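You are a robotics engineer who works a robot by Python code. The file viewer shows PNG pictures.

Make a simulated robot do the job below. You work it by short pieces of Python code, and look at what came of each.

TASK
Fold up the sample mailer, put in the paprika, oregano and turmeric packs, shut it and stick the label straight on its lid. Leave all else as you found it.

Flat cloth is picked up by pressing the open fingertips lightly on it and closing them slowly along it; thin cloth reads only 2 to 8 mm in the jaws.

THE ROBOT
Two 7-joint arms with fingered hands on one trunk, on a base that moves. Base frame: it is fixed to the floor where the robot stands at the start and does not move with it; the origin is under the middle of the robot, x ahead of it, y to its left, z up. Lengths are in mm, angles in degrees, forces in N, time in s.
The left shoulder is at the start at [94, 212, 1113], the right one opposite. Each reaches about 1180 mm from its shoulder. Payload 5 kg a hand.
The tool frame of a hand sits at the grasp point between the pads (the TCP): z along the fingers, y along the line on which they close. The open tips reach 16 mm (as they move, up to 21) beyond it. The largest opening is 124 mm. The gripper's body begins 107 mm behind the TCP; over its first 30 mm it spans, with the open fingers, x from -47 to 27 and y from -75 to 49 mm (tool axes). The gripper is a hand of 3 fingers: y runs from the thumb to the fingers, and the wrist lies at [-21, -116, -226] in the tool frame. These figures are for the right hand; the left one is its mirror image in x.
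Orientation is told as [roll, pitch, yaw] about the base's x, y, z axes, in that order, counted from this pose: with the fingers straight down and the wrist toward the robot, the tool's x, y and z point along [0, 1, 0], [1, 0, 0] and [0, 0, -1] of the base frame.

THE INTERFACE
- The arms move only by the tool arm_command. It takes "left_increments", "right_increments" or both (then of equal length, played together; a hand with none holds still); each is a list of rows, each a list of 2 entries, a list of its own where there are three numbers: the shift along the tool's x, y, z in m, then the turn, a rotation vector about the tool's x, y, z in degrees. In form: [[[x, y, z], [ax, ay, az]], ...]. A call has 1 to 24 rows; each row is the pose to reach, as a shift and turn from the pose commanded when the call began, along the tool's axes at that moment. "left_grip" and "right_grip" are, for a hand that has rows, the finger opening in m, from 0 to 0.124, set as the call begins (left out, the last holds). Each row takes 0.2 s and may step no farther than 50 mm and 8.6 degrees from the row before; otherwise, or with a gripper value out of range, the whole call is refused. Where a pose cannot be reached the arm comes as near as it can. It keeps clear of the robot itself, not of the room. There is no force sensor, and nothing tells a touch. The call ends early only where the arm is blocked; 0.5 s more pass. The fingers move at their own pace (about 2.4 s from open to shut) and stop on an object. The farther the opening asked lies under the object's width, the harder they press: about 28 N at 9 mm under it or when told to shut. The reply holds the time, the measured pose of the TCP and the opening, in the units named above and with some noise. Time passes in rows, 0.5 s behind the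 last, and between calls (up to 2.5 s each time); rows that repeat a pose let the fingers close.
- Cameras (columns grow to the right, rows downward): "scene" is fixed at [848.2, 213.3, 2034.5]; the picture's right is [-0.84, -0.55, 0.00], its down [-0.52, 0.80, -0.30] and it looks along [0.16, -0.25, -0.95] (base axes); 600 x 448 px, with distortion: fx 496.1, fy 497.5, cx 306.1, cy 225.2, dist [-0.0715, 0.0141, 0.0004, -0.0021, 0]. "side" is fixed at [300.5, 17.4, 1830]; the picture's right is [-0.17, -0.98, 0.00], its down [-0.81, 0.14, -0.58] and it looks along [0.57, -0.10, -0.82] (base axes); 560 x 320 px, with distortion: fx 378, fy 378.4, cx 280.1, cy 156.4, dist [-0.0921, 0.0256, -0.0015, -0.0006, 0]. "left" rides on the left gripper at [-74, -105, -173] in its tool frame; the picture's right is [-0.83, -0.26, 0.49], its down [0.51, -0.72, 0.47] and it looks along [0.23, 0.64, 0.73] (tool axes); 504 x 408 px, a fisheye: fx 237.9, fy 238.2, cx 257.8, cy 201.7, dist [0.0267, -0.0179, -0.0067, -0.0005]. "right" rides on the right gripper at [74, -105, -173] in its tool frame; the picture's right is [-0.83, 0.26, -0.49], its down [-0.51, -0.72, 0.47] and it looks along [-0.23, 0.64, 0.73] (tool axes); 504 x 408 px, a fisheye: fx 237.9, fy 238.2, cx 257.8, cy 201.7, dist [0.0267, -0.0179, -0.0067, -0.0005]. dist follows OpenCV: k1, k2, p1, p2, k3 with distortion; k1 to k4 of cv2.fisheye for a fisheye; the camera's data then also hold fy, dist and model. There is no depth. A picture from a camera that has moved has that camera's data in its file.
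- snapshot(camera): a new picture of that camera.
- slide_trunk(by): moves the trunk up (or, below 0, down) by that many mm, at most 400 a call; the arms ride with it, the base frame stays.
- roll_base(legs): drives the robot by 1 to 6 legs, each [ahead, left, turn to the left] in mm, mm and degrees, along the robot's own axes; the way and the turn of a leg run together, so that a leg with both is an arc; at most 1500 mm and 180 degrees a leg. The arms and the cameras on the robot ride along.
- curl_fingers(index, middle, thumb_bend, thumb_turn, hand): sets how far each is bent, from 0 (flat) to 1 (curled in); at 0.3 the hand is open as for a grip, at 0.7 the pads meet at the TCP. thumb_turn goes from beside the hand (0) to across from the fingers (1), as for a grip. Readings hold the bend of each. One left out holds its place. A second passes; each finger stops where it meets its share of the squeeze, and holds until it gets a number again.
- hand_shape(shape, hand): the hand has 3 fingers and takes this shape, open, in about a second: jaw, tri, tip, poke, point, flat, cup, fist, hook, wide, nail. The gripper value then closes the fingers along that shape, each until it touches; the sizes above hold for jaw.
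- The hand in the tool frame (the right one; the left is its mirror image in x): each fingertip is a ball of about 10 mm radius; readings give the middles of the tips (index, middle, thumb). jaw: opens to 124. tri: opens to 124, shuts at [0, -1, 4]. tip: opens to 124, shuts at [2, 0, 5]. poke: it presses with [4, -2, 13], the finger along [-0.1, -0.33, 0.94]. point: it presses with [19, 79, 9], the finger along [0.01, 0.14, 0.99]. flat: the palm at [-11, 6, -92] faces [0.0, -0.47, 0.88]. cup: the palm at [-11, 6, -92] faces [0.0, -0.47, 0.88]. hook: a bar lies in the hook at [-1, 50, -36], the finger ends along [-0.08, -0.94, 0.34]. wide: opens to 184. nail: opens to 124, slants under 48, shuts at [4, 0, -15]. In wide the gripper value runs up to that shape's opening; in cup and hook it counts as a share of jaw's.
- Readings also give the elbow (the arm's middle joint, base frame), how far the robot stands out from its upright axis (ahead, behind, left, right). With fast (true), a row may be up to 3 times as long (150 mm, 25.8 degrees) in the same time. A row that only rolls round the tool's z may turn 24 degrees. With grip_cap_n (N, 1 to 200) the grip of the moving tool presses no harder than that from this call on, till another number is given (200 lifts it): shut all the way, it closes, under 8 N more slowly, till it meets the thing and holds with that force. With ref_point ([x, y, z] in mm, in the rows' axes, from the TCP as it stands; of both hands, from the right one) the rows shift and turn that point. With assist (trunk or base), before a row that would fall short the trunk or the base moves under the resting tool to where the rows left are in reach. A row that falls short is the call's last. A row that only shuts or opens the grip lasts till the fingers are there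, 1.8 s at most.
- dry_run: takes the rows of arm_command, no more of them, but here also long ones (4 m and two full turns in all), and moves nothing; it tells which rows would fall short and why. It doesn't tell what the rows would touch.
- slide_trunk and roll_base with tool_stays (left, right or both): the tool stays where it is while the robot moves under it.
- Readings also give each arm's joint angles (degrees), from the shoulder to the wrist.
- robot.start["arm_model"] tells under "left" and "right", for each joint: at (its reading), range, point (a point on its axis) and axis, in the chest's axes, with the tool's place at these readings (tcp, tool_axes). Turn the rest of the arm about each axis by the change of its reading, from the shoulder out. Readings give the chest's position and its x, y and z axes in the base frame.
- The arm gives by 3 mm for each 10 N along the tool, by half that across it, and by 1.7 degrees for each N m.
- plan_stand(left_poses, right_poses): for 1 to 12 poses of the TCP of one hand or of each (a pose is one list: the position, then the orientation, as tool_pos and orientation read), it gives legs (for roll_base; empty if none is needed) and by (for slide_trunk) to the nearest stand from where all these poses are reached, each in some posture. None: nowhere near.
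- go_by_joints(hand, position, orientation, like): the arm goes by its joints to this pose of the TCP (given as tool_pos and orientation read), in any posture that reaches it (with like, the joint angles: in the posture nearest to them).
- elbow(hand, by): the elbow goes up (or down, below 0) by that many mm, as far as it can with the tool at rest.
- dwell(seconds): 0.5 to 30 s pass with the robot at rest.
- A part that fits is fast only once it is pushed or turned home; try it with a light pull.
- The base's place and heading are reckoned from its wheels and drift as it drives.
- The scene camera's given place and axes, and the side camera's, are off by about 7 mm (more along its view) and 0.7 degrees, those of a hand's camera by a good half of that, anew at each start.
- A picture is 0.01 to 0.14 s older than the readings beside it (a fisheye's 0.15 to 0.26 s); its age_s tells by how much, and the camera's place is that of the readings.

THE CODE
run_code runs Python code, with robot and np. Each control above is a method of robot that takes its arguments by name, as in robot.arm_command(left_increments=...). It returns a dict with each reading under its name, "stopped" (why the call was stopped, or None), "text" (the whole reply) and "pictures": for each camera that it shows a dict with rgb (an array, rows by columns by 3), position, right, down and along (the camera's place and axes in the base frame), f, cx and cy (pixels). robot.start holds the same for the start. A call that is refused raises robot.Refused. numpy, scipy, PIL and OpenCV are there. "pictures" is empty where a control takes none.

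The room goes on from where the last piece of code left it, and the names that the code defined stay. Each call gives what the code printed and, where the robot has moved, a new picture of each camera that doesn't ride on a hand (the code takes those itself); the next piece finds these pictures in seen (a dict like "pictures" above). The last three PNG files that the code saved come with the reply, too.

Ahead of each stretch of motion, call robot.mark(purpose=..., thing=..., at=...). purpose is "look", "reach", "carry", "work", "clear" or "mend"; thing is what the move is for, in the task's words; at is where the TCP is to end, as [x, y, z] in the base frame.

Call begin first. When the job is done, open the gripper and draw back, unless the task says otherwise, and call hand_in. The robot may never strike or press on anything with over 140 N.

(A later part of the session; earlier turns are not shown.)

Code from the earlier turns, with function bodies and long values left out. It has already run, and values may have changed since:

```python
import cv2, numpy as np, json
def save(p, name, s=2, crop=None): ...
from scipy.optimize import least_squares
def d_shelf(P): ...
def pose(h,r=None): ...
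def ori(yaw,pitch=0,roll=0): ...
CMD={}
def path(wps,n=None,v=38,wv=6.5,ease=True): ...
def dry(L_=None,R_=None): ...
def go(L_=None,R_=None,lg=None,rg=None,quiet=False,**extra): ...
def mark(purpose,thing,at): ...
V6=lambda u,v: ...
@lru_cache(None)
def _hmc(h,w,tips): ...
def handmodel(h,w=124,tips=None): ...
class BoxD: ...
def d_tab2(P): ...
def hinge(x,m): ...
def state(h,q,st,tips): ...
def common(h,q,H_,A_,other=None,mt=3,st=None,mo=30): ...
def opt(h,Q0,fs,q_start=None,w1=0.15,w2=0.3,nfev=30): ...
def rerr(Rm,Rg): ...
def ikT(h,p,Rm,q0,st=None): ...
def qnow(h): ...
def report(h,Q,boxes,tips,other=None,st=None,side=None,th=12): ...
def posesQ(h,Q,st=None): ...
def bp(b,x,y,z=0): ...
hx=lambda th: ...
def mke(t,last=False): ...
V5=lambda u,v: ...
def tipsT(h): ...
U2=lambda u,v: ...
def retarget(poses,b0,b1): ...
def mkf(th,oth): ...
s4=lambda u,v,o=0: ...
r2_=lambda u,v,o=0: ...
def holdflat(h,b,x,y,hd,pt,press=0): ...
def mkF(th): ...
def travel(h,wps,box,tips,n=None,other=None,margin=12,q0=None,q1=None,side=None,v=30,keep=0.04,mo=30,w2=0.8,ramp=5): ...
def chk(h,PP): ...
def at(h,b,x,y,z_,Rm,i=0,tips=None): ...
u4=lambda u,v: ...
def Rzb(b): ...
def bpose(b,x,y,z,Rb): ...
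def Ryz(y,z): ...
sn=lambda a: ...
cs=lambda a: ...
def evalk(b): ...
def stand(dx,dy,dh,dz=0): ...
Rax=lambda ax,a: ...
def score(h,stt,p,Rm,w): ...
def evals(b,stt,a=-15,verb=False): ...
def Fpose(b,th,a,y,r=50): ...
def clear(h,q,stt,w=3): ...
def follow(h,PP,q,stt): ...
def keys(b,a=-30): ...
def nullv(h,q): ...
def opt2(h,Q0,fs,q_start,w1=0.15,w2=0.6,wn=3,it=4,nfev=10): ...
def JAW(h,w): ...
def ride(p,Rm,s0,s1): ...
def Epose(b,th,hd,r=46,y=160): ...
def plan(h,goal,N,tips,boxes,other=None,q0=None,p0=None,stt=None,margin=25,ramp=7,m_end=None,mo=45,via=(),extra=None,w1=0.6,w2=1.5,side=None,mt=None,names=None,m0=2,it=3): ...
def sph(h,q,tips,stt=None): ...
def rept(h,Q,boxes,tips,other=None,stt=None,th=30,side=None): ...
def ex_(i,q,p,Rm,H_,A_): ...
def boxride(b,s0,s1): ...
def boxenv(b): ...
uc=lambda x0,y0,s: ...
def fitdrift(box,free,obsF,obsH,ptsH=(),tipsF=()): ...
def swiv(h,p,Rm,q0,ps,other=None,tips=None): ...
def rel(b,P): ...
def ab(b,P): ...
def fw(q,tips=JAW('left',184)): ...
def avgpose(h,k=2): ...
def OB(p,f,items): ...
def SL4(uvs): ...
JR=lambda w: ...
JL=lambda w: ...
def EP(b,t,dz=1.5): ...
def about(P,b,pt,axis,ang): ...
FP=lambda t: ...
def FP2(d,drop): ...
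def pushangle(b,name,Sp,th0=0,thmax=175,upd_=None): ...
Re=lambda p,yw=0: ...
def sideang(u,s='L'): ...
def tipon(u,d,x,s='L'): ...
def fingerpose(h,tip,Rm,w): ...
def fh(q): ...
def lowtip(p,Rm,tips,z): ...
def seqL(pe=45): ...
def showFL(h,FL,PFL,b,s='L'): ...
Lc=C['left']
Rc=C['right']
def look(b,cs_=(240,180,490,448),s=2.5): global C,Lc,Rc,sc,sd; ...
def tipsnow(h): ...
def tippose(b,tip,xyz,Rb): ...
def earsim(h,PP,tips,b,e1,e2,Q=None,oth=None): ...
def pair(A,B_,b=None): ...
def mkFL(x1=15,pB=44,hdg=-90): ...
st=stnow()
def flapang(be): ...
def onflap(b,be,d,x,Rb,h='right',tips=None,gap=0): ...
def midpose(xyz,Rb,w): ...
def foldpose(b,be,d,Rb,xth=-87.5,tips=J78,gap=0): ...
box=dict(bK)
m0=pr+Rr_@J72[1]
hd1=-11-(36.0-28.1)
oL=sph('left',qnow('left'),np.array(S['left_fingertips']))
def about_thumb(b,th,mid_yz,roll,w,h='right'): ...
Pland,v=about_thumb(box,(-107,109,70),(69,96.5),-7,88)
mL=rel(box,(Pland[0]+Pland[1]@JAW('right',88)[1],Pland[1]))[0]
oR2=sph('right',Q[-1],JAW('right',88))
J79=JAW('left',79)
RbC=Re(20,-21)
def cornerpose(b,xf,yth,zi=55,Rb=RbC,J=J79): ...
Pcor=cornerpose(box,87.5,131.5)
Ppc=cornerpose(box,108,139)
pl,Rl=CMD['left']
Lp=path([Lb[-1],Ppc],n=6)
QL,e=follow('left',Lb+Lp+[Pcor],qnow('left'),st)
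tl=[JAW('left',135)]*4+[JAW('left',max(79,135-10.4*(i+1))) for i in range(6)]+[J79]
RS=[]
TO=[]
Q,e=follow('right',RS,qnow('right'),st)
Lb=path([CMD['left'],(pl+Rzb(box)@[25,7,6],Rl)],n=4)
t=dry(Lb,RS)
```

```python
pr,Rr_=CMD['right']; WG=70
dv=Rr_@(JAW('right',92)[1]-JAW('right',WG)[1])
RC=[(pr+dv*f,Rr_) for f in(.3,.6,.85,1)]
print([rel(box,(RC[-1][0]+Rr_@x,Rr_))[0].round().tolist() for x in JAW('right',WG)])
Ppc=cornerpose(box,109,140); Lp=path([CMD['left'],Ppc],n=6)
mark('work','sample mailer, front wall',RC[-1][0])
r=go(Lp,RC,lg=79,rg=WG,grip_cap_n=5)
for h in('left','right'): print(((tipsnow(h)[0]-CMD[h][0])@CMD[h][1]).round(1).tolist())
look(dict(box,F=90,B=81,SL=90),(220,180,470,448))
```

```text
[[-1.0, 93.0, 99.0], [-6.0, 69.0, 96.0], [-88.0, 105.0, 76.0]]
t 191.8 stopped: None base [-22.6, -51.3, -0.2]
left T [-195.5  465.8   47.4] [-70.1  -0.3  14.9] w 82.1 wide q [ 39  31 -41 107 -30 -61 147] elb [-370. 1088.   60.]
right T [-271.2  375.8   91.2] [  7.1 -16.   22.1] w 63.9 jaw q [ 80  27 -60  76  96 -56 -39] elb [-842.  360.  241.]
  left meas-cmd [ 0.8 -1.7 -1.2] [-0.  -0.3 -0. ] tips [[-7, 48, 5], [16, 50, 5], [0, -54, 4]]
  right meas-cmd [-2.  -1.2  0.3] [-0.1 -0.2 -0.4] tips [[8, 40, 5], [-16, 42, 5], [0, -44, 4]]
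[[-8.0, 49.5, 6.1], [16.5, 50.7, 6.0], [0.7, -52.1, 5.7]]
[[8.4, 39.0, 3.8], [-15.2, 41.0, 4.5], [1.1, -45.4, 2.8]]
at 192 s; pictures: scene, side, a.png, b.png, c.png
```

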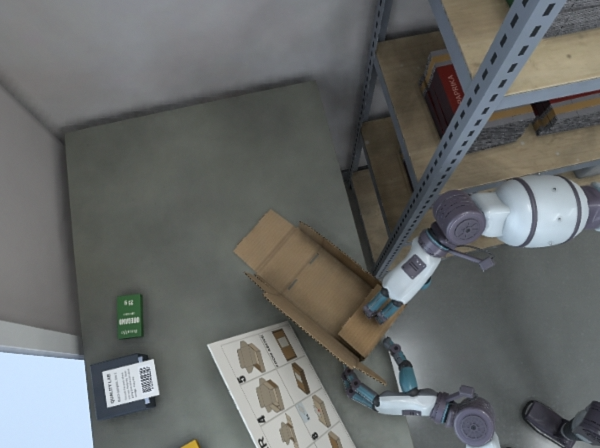

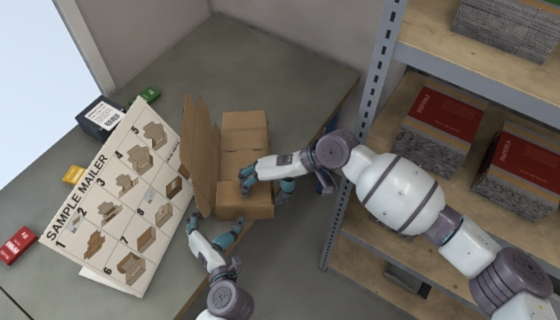

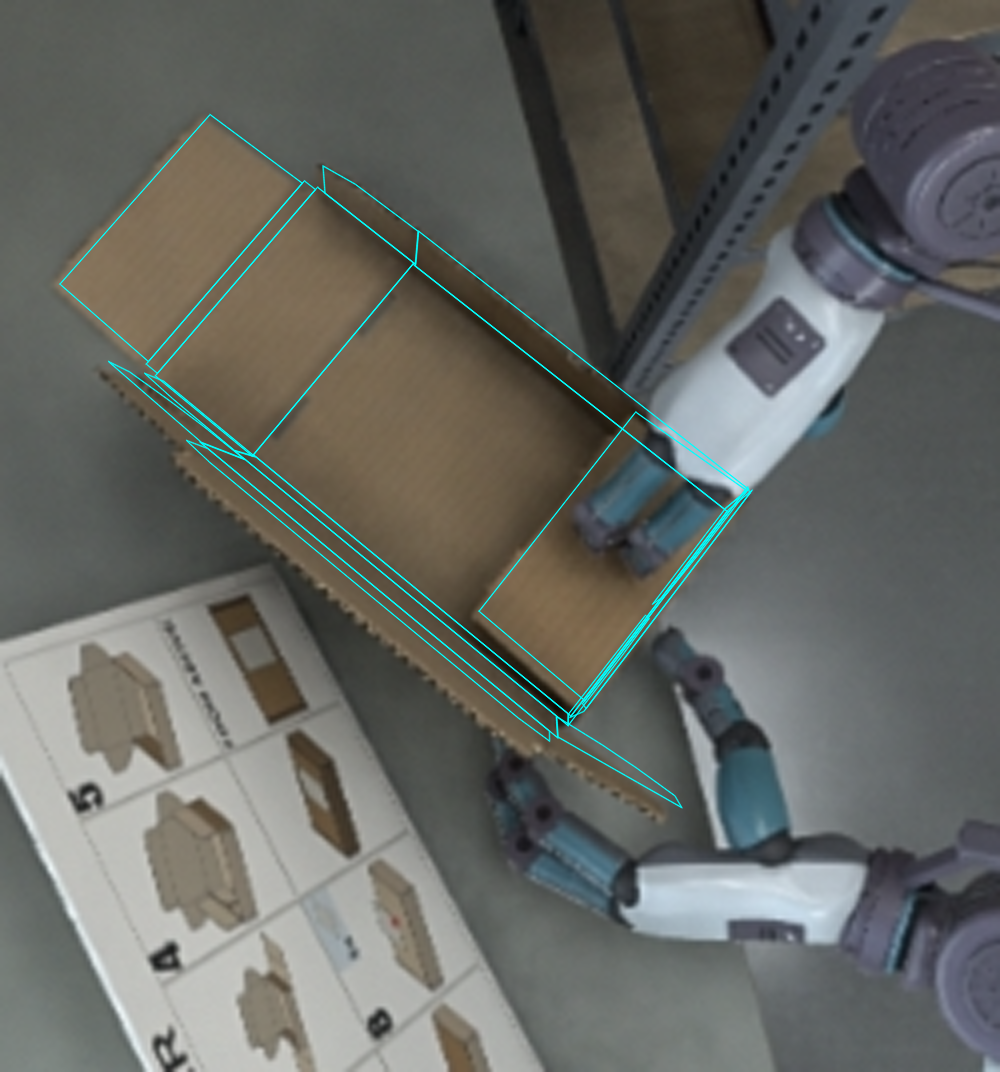

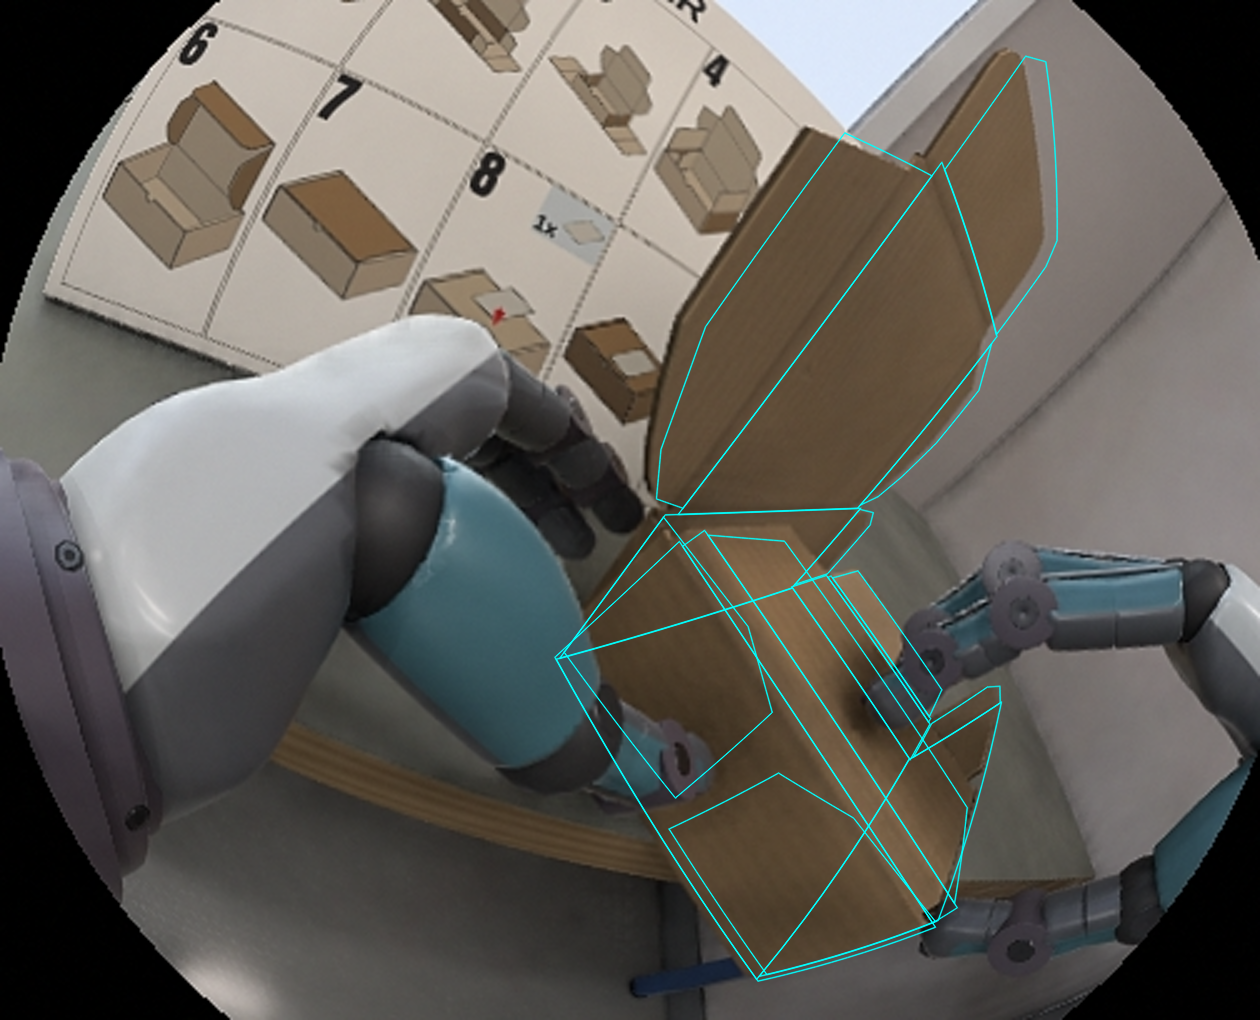

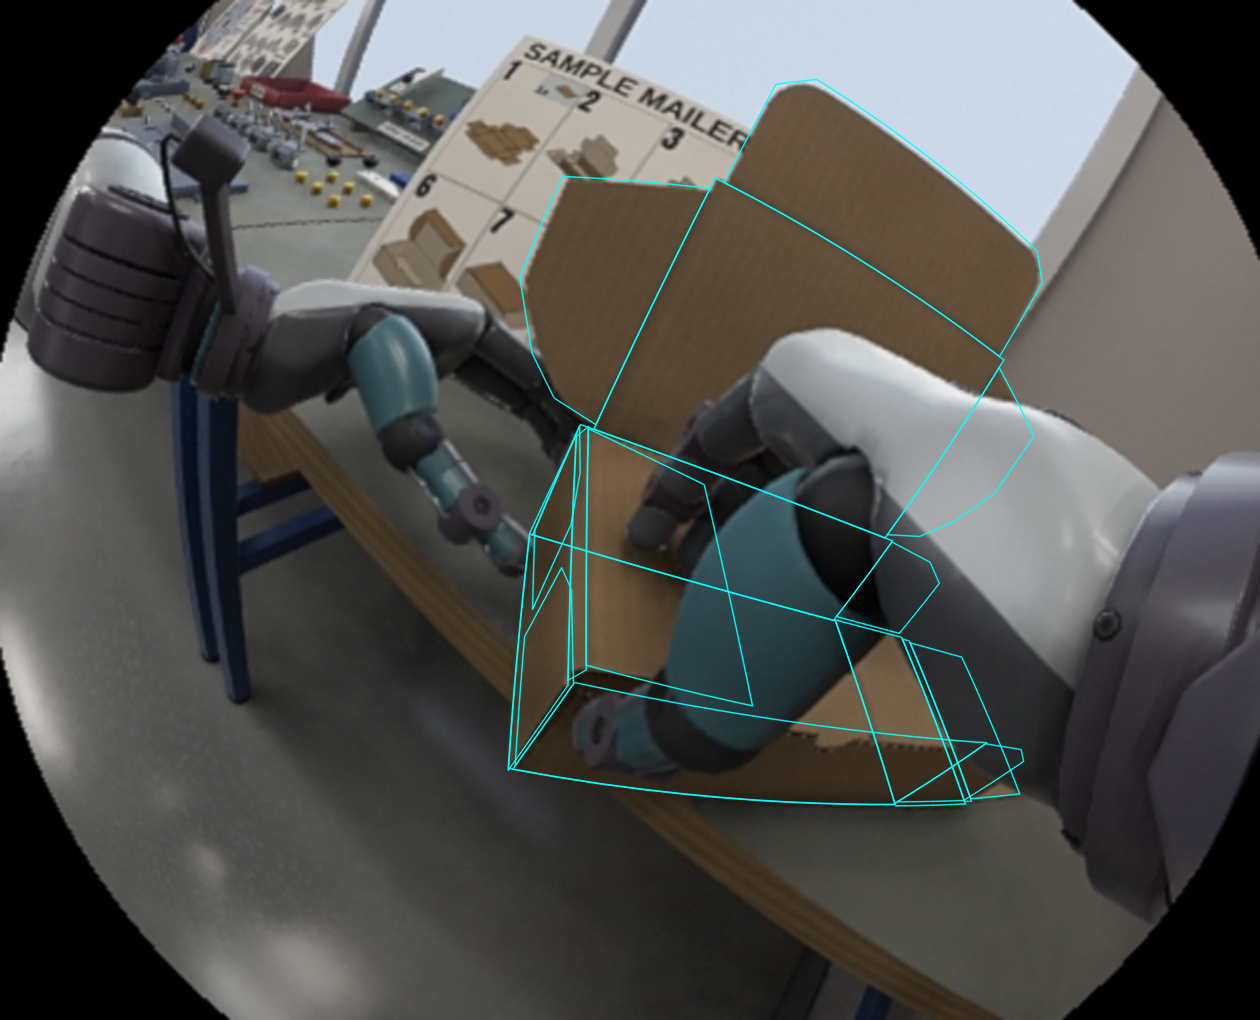

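```python
JRn=np.array([[8.4,40,4.5],[-16,42,5],[0.5,-44.5,3.5]]); JLn=np.array([[-8,49,5.5],[16.3,50.3,5.5],[0.3,-52.5,4.5]])
pr,Rr_=rel(box,CMD['right']); print([(pr+Rr_@x).round(1).tolist() for x in JRn])
def thumb_index(b,th,ix_yz,roll,J):
    def f(v): Rb=ori(v[0],v[1],roll); m=np.array(th)+Rb@(J[0]-J[2]); return m[1:]-ix_yz
    v=least_squares(f,[-10,10]).x; Rb=ori(v[0],v[1],roll); return tippose(b,J[2],th,Rb),v
xth=(pr+Rr_@JRn[2])[0]
DR=[];BB=[]
for t_,d,zr,zt,yt,rol in[(10,20,83.5,74,104,-9),(25,22,82,71,103,-12),(40,26,80.5,67,102,-15),(52,32,79.5,62,102,-17),(63,39,79,57,103,-19),(73,45,78.5,52,104,-21),(82,49,78.5,48,106,-22),(90,50,78.5,46,108,-22)]:
    ix=(111.5-d*cs(t_)-11.5*sn(t_),zr-d*sn(t_)+11.5*cs(t_)); P_,v=thumb_index(box,(xth,yt,zt),ix,rol,JRn); DR.append(P_); BB.append(dict(box,F=90,B=90,eFL=90,eBL=90,**flapang(90+t_)))
    print(t_,np.round(ix),v.round(),[rel(box,(P_[0]+P_[1]@x,P_[1]))[0].round().tolist() for x in JRn])
Pcor=cornerpose(box,88.5,132.5,J=JLn); QL,e=follow('left',[Pcor],qnow('left'),st); oL=sph('left',QL[-1],JLn)
Q,e=follow('right',DR,qnow('right'),st); print(e,chk('right',DR)); rept('right',Q,BB,JRn,oL,th=15)
print([rel(box,(Pcor[0]+Pcor[1]@x,Pcor[1]))[0].round().tolist() for x in JLn])
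```

```text
[[-5.7, 93.8, 98.6], [-8.5, 69.7, 95.7], [-86.6, 105.1, 75.5]]
10 [90. 91.] [-13.  12.] [[-5.0, 90.0, 91.0], [-8.0, 66.0, 87.0], [-87.0, 104.0, 74.0]]
25 [87. 83.] [-15.   8.] [[-4.0, 87.0, 83.0], [-8.0, 63.0, 78.0], [-87.0, 103.0, 71.0]]
40 [84. 73.] [-17.   3.] [[-4.0, 84.0, 73.0], [-9.0, 61.0, 66.0], [-87.0, 102.0, 67.0]]
52 [83. 61.] [-19.  -1.] [[-4.0, 83.0, 61.0], [-10.0, 60.0, 54.0], [-87.0, 102.0, 62.0]]
63 [84. 49.] [-21.  -7.] [[-4.0, 84.0, 49.0], [-11.0, 62.0, 41.0], [-87.0, 103.0, 57.0]]
73 [87. 39.] [-21. -11.] [[-4.0, 87.0, 39.0], [-11.0, 66.0, 29.0], [-87.0, 104.0, 52.0]]
82 [93. 32.] [-19. -14.] [[-4.0, 93.0, 32.0], [-10.0, 72.0, 22.0], [-87.0, 106.0, 48.0]]
90 [100.  28.] [-16. -14.] [[-4.0, 100.0, 29.0], [-8.0, 78.0, 18.0], [-87.0, 108.0, 46.0]]
0.05629514373965054 (9, np.float64(5.6))
0 [-45, 92, 86] [82, 25, -62, 73, 95, -58, -36] shelf:41 oth:41 | F:-0#26 eFL:7#26 SL:8#26 TL:7#26 IL:1#13
1 [-45, 89, 80] [83, 23, -63, 69, 95, -61, -33] shelf:42 oth:38 | F:-0#26 eFL:8#26 SL:9#26 TL:8#26 IL:0#13
2 [-45, 87, 73] [85, 21, -65, 65, 95, -65, -31] oth:34 | F:-0#26 eFL:8#26 SL:10#26 TL:8#25 IL:0#13
3 [-45, 87, 64] [87, 19, -66, 61, 95, -68, -29] table:44 oth:32 | F:-0#26 eFL:8#26 SL:10#26 TL:7#25 IL:-0#13
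4 [-45, 87, 55] [88, 16, -68, 56, 95, -72, -28] table:31 oth:29 | F:-0#26 eFL:8#26 SL:9#26 TL:7#25 IL:0#13
5 [-45, 90, 47] [89, 13, -69, 51, 95, -76, -29] table:19 oth:26 | F:-1#25 eFL:7#26 SL:8#26 TL:7#25 IL:0#13
6 [-44, 94, 41] [90, 11, -70, 47, 96, -79, -32] table:12 oth:22 | base:9#19 F:-2#25 eFL:5#26 SL:6#26 TL:8#25 IL:0#13
7 [-44, 98, 39] [91, 10, -71, 45, 96, -81, -34] table:8 oth:18 | base:6#19 F:-2#25 eFL:4#26 eBL:9#13 SL:5#26 TL:7#24 IL:0#13
[[89.0, 93.0, 55.0], [93.0, 100.0, 32.0], [-5.0, 132.0, 48.0]]
at 192 s; pictures: none, as the robot has not moved
```

```python
JRn=JAW('right',66)+[[0,-1,0],[0,-1,0],[0,-1,0]]
Lp=path([CMD['left'],Pcor],n=4)
pr,Rr_=CMD['right']; Rh=[(pr+Rzb(box)@[1,0,0],Rr_)]*4
DR2=[(p+Rzb(box)@[1,0,0],Rm) for p,Rm in DR]
mark('work','sample mailer, near inner flap',DR2[3][0])
r=go(Lp,Rh+DR2[:4],rg=66,grip_cap_n=20)
bV=dict(box,F=89,B=89,eFL=90,eBL=90,**flapang(142)); look(bV,(220,180,470,448))
```

```text
t 194.0 stopped: None base [-22.6, -51.3, -0.2]
left T [-207.   449.7   49.8] [-70.1  -0.2  15. ] w 80.0 wide q [ 40  29 -42 106 -31 -62 147] elb [-372. 1072.   57.]
right T [-264.9  371.7   67.1] [16.8  1.2 17.2] w 66.4 jaw q [ 87  20 -67  63  94 -68 -28] elb [-775.  372.  278.]
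  left meas-cmd [1.7 0.1 0.4] [-0.  -0.2  0.1] tips [[-9, 49, 5], [15, 49, 5], [0, -51, 4]]
  right meas-cmd [-2.2 -0.2  2.9] [-0.2 -0.2 -0.3] tips [[8, 43, 5], [-16, 43, 5], [0, -44, 4]]
at 194 s; pictures: scene, side, a.png, b.png, c.png
```

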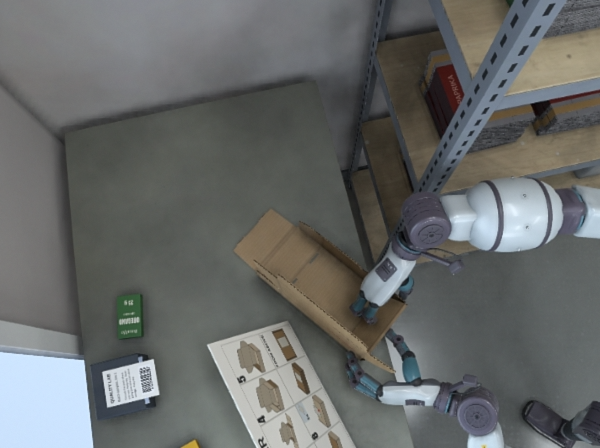

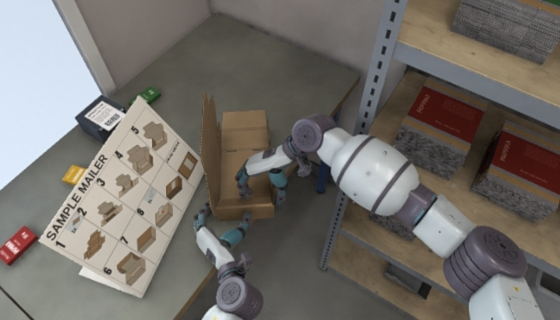

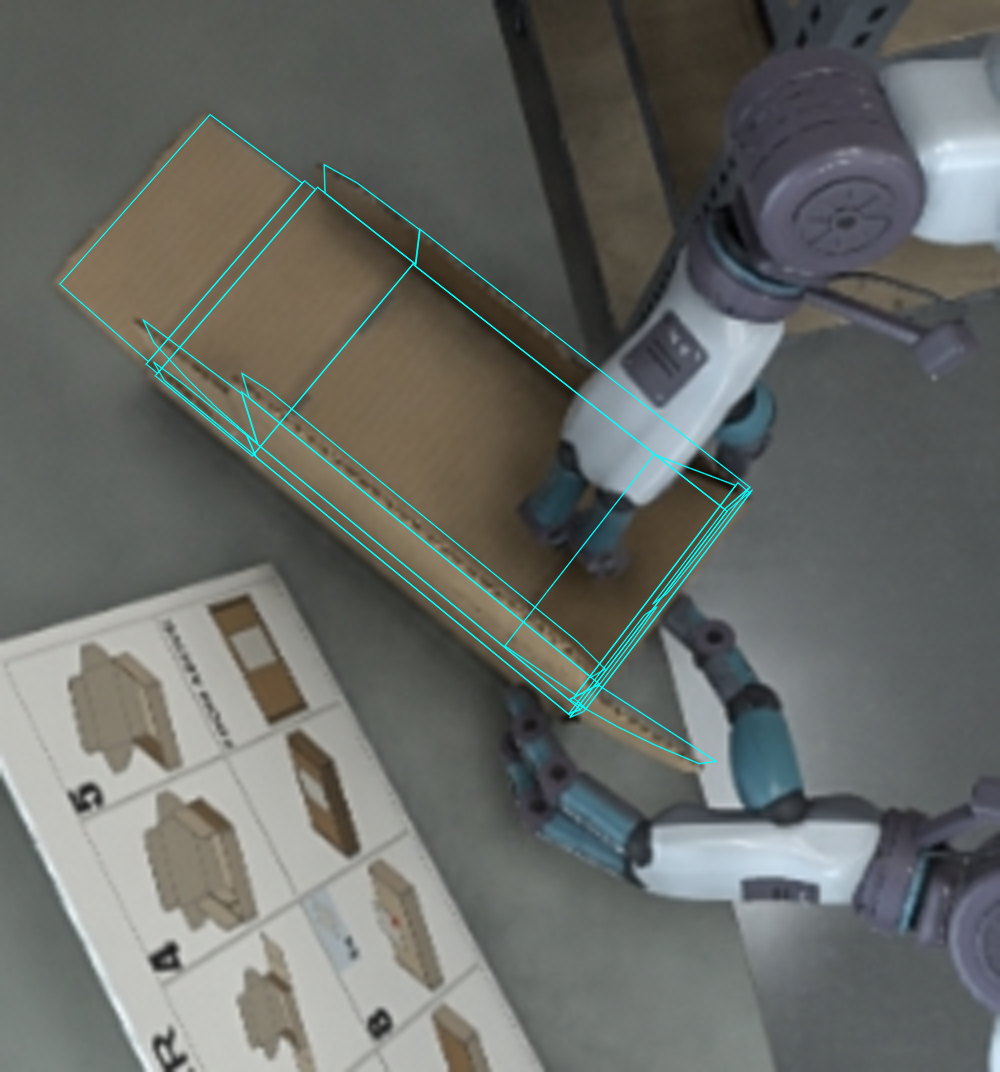

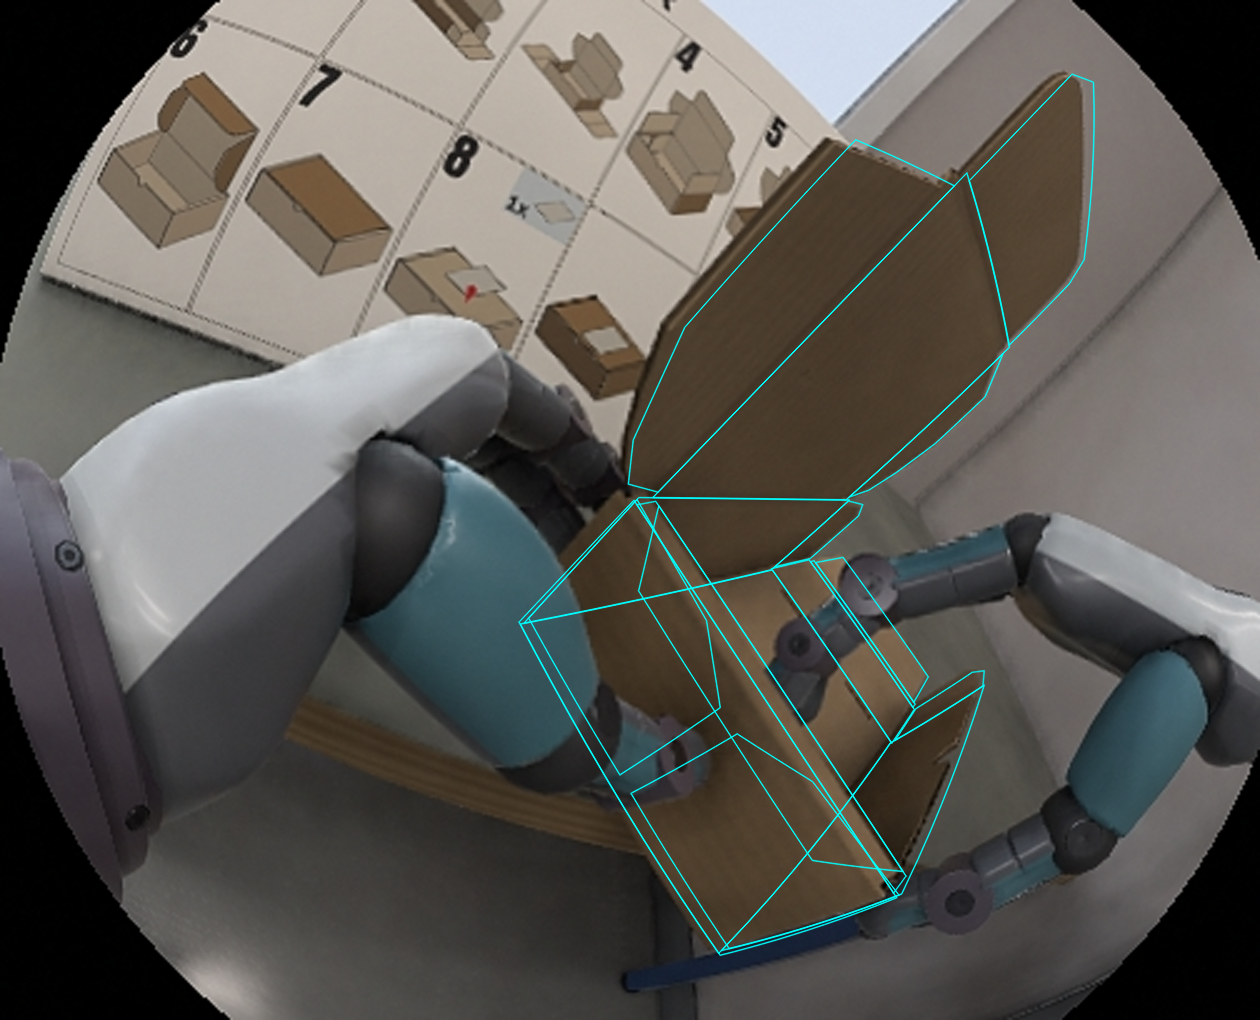

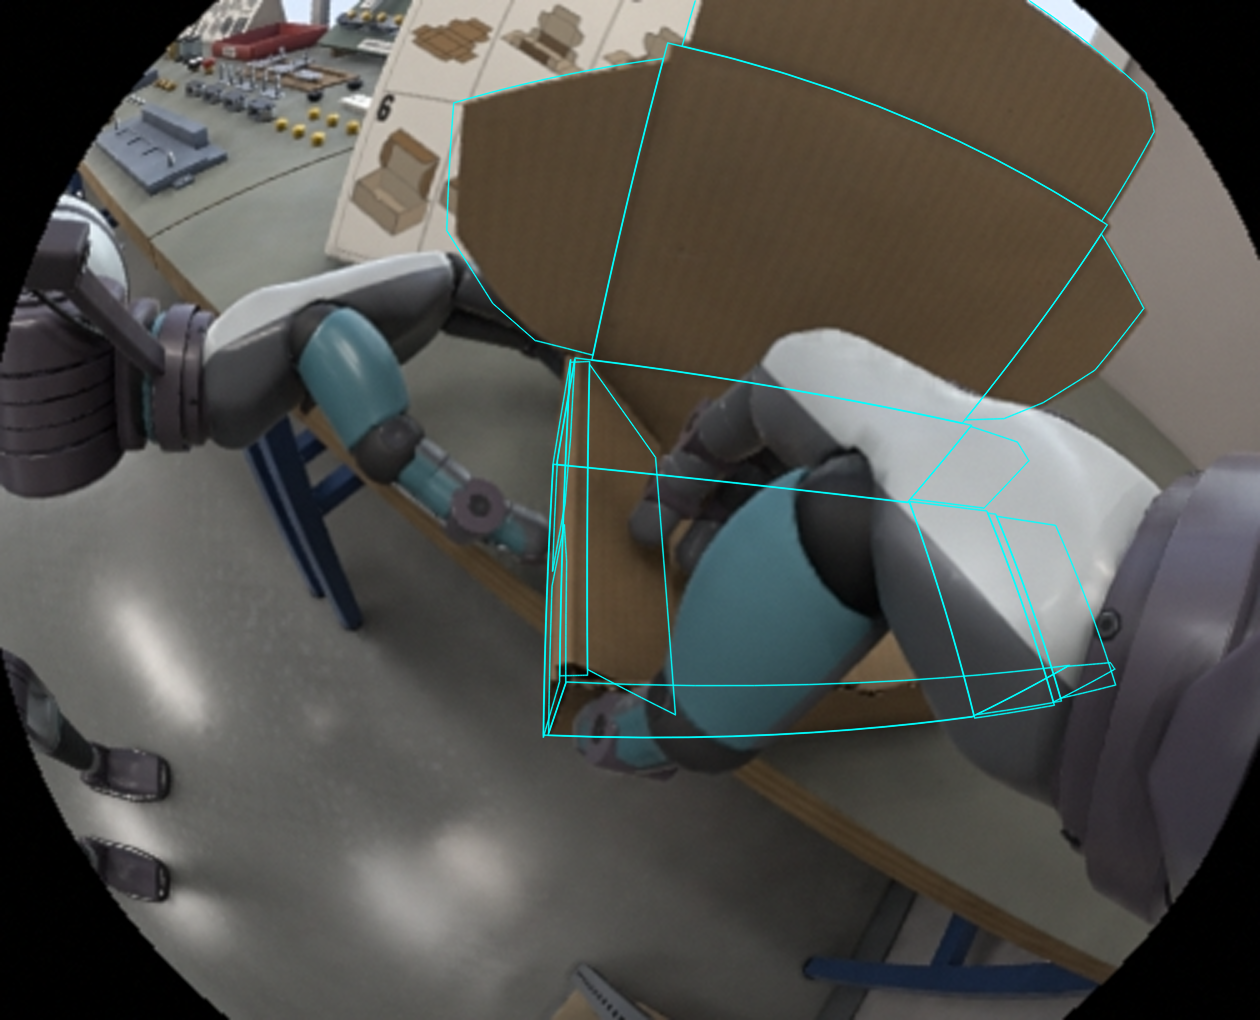

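```python
pl,Rl=CMD['left']; Pcor2=(pl+Rzb(box)@[-0.7,-2,0],Rl)
Rf=DR2[4:]+[(DR2[-1][0]+Rzb(box)@[0,2.5,0],DR2[-1][1])]
mark('work','sample mailer, near inner flap',Rf[-1][0])
r=go([Pcor2],Rf)
for h in('left','right'): print(h,[rel(box,(t,np.eye(3)))[0].round(1).tolist() for t in tipsT(h)], (Rzb(box).T@(pose(h)[0]-CMD[h][0])).round(1))
bV=dict(box,F=89,B=89,eFL=90,eBL=90,**flapang(180)); look(None,(220,180,470,448))
save(Lc,'b.png',4,(200,150,440,400)); save(Rc,'c.png',5,(160,110,340,320))
```

```text
t 195.7 stopped: None base [-22.6, -51.3, -0.2]
left T [-206.9  447.3   47.8] [-70.1  -0.1  14.7] w 74.2 wide q [ 40  29 -42 106 -31 -62 147] elb [-372. 1072.   57.]
right T [-271.5  383.    40.4] [22.2 13.3 24.7] w 66.6 jaw q [ 90  11 -70  48  95 -80 -33] elb [-707.  402.  298.]
  left meas-cmd [ 1.2 -0.3 -1.6] [-0.1 -0.1 -0.2] tips [[-8, 49, 4], [15, 46, 5], [0, -48, 3]]
  right meas-cmd [-1.5 -0.9  1.7] [-0.4 -0.3 -0.3] tips [[8, 42, 6], [-16, 42, 5], [-2, -45, 4]]
left [[88.4, 90.4, 54.3], [88.7, 98.2, 32.0], [0.2, 129.2, 46.7]] [ 0.8 -0.9 -1.6]
right [[-3.0, 102.3, 27.9], [-9.7, 80.7, 20.1], [-88.7, 109.3, 47.0]] [-1.7  0.1  1.7]
at 196 s; pictures: scene, side, a.png, b.png, c.png
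```

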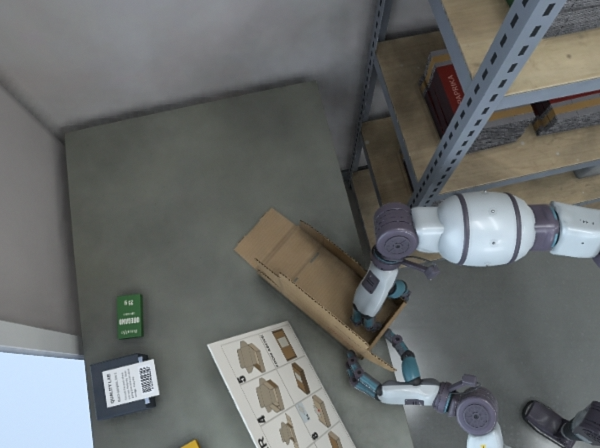

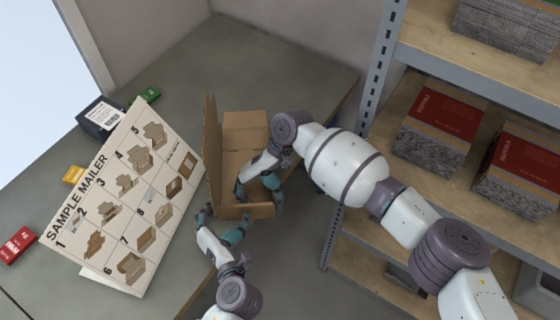

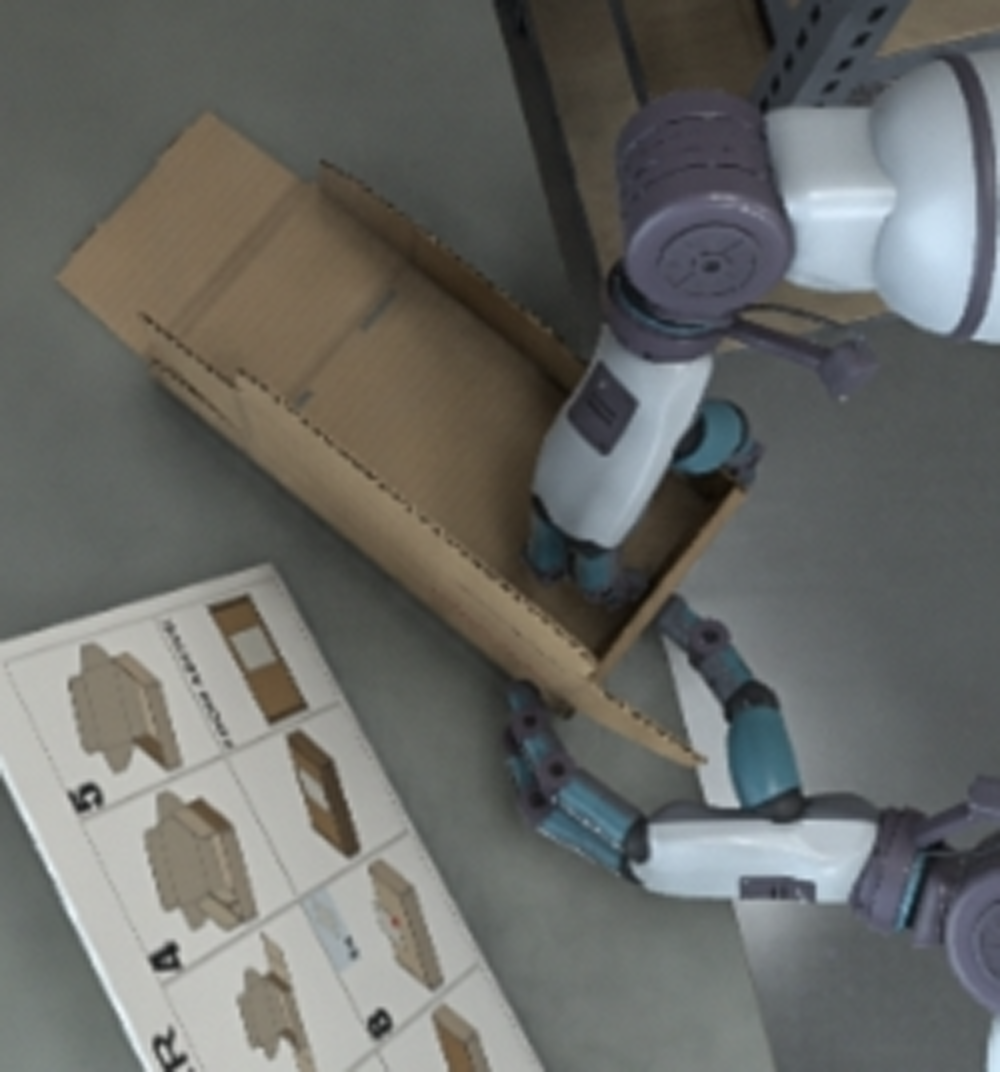

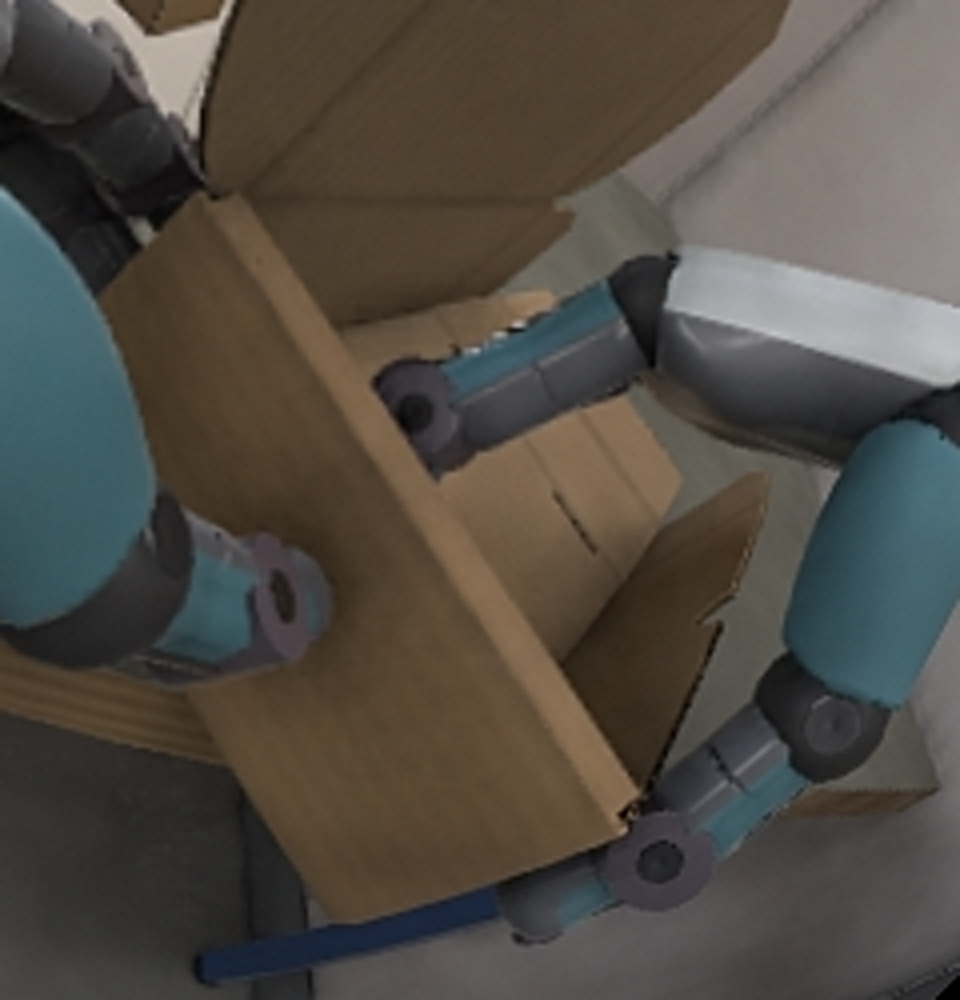

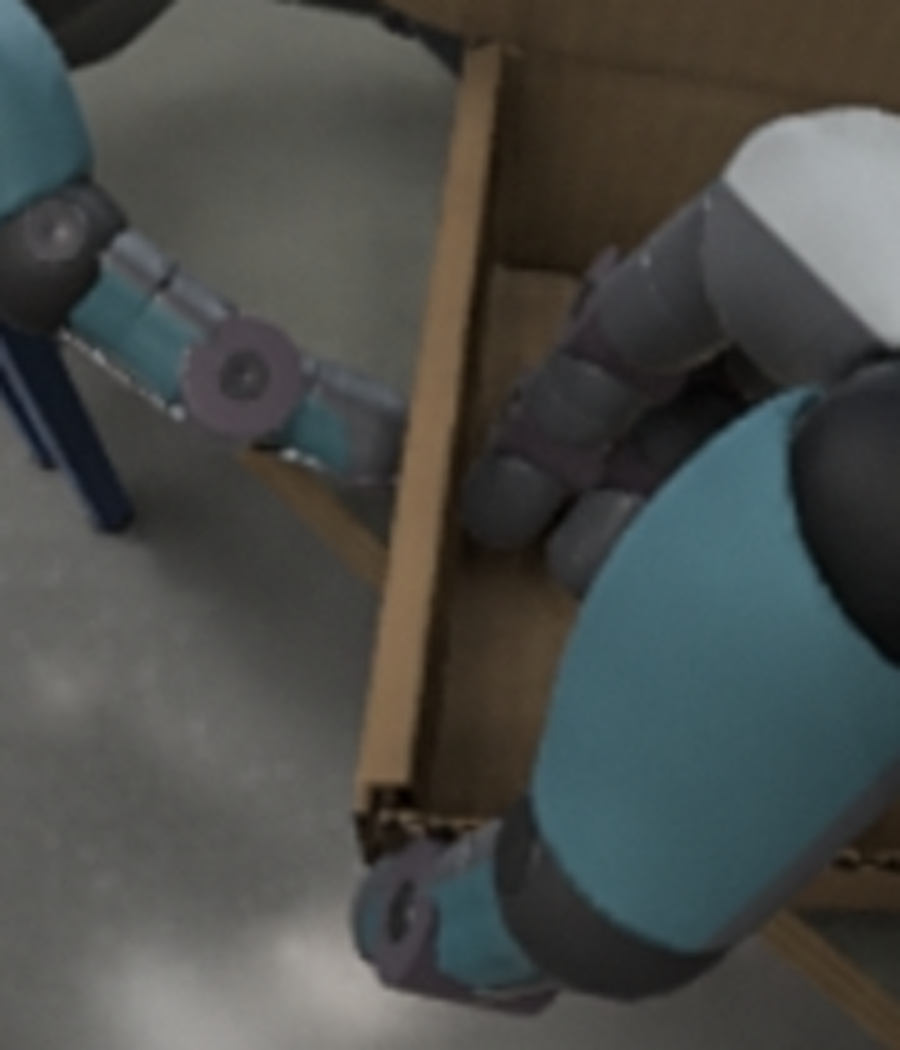

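```python
pr,Rr_=CMD['right']; pl,Rl=CMD['left']
Rb_=[(pr+Rzb(box)@d,Rr_) for d in([0,-5,1],[0,-14,4],[0,-22,9])]
Lb=[(pl+Rzb(box)@d,Rl) for d in([0,0,0],[2,3,1],[3,6,2])]
mark('clear','sample mailer, near inner flap',Rb_[-1][0])
r=go(Lb,Rb_,lg=92,rg=90,grip_cap_n=200)
look(bV,(220,180,470,448))
save(Rc,'c.png',5,(160,110,340,320))
```

```text
t 196.9 stopped: None base [-22.6, -51.3, -0.2]
left T [-208.1  452.3   49.8] [-70.1  -0.1  14.9] w 93.3 wide q [ 40  29 -42 106 -31 -62 146] elb [-375. 1076.   58.]
right T [-257.7  366.7   49.2] [22.6 13.4 25. ] w 92.1 jaw q [ 92   8 -70  40  96 -82 -37] elb [-682.  413.  310.]
  left meas-cmd [ 1.  -1.9 -1.6] [-0.1 -0.1 -0. ] tips [[-10, 55, 4], [15, 56, 5], [0, -58, 5]]
  right meas-cmd [-0.5  0.6  1.5] [-0.  -0.  -0.1] tips [[10, 61, 6], [-17, 53, 5], [0, -56, 4]]
at 197 s; pictures: scene, side, a.png, b.png, c.png
```

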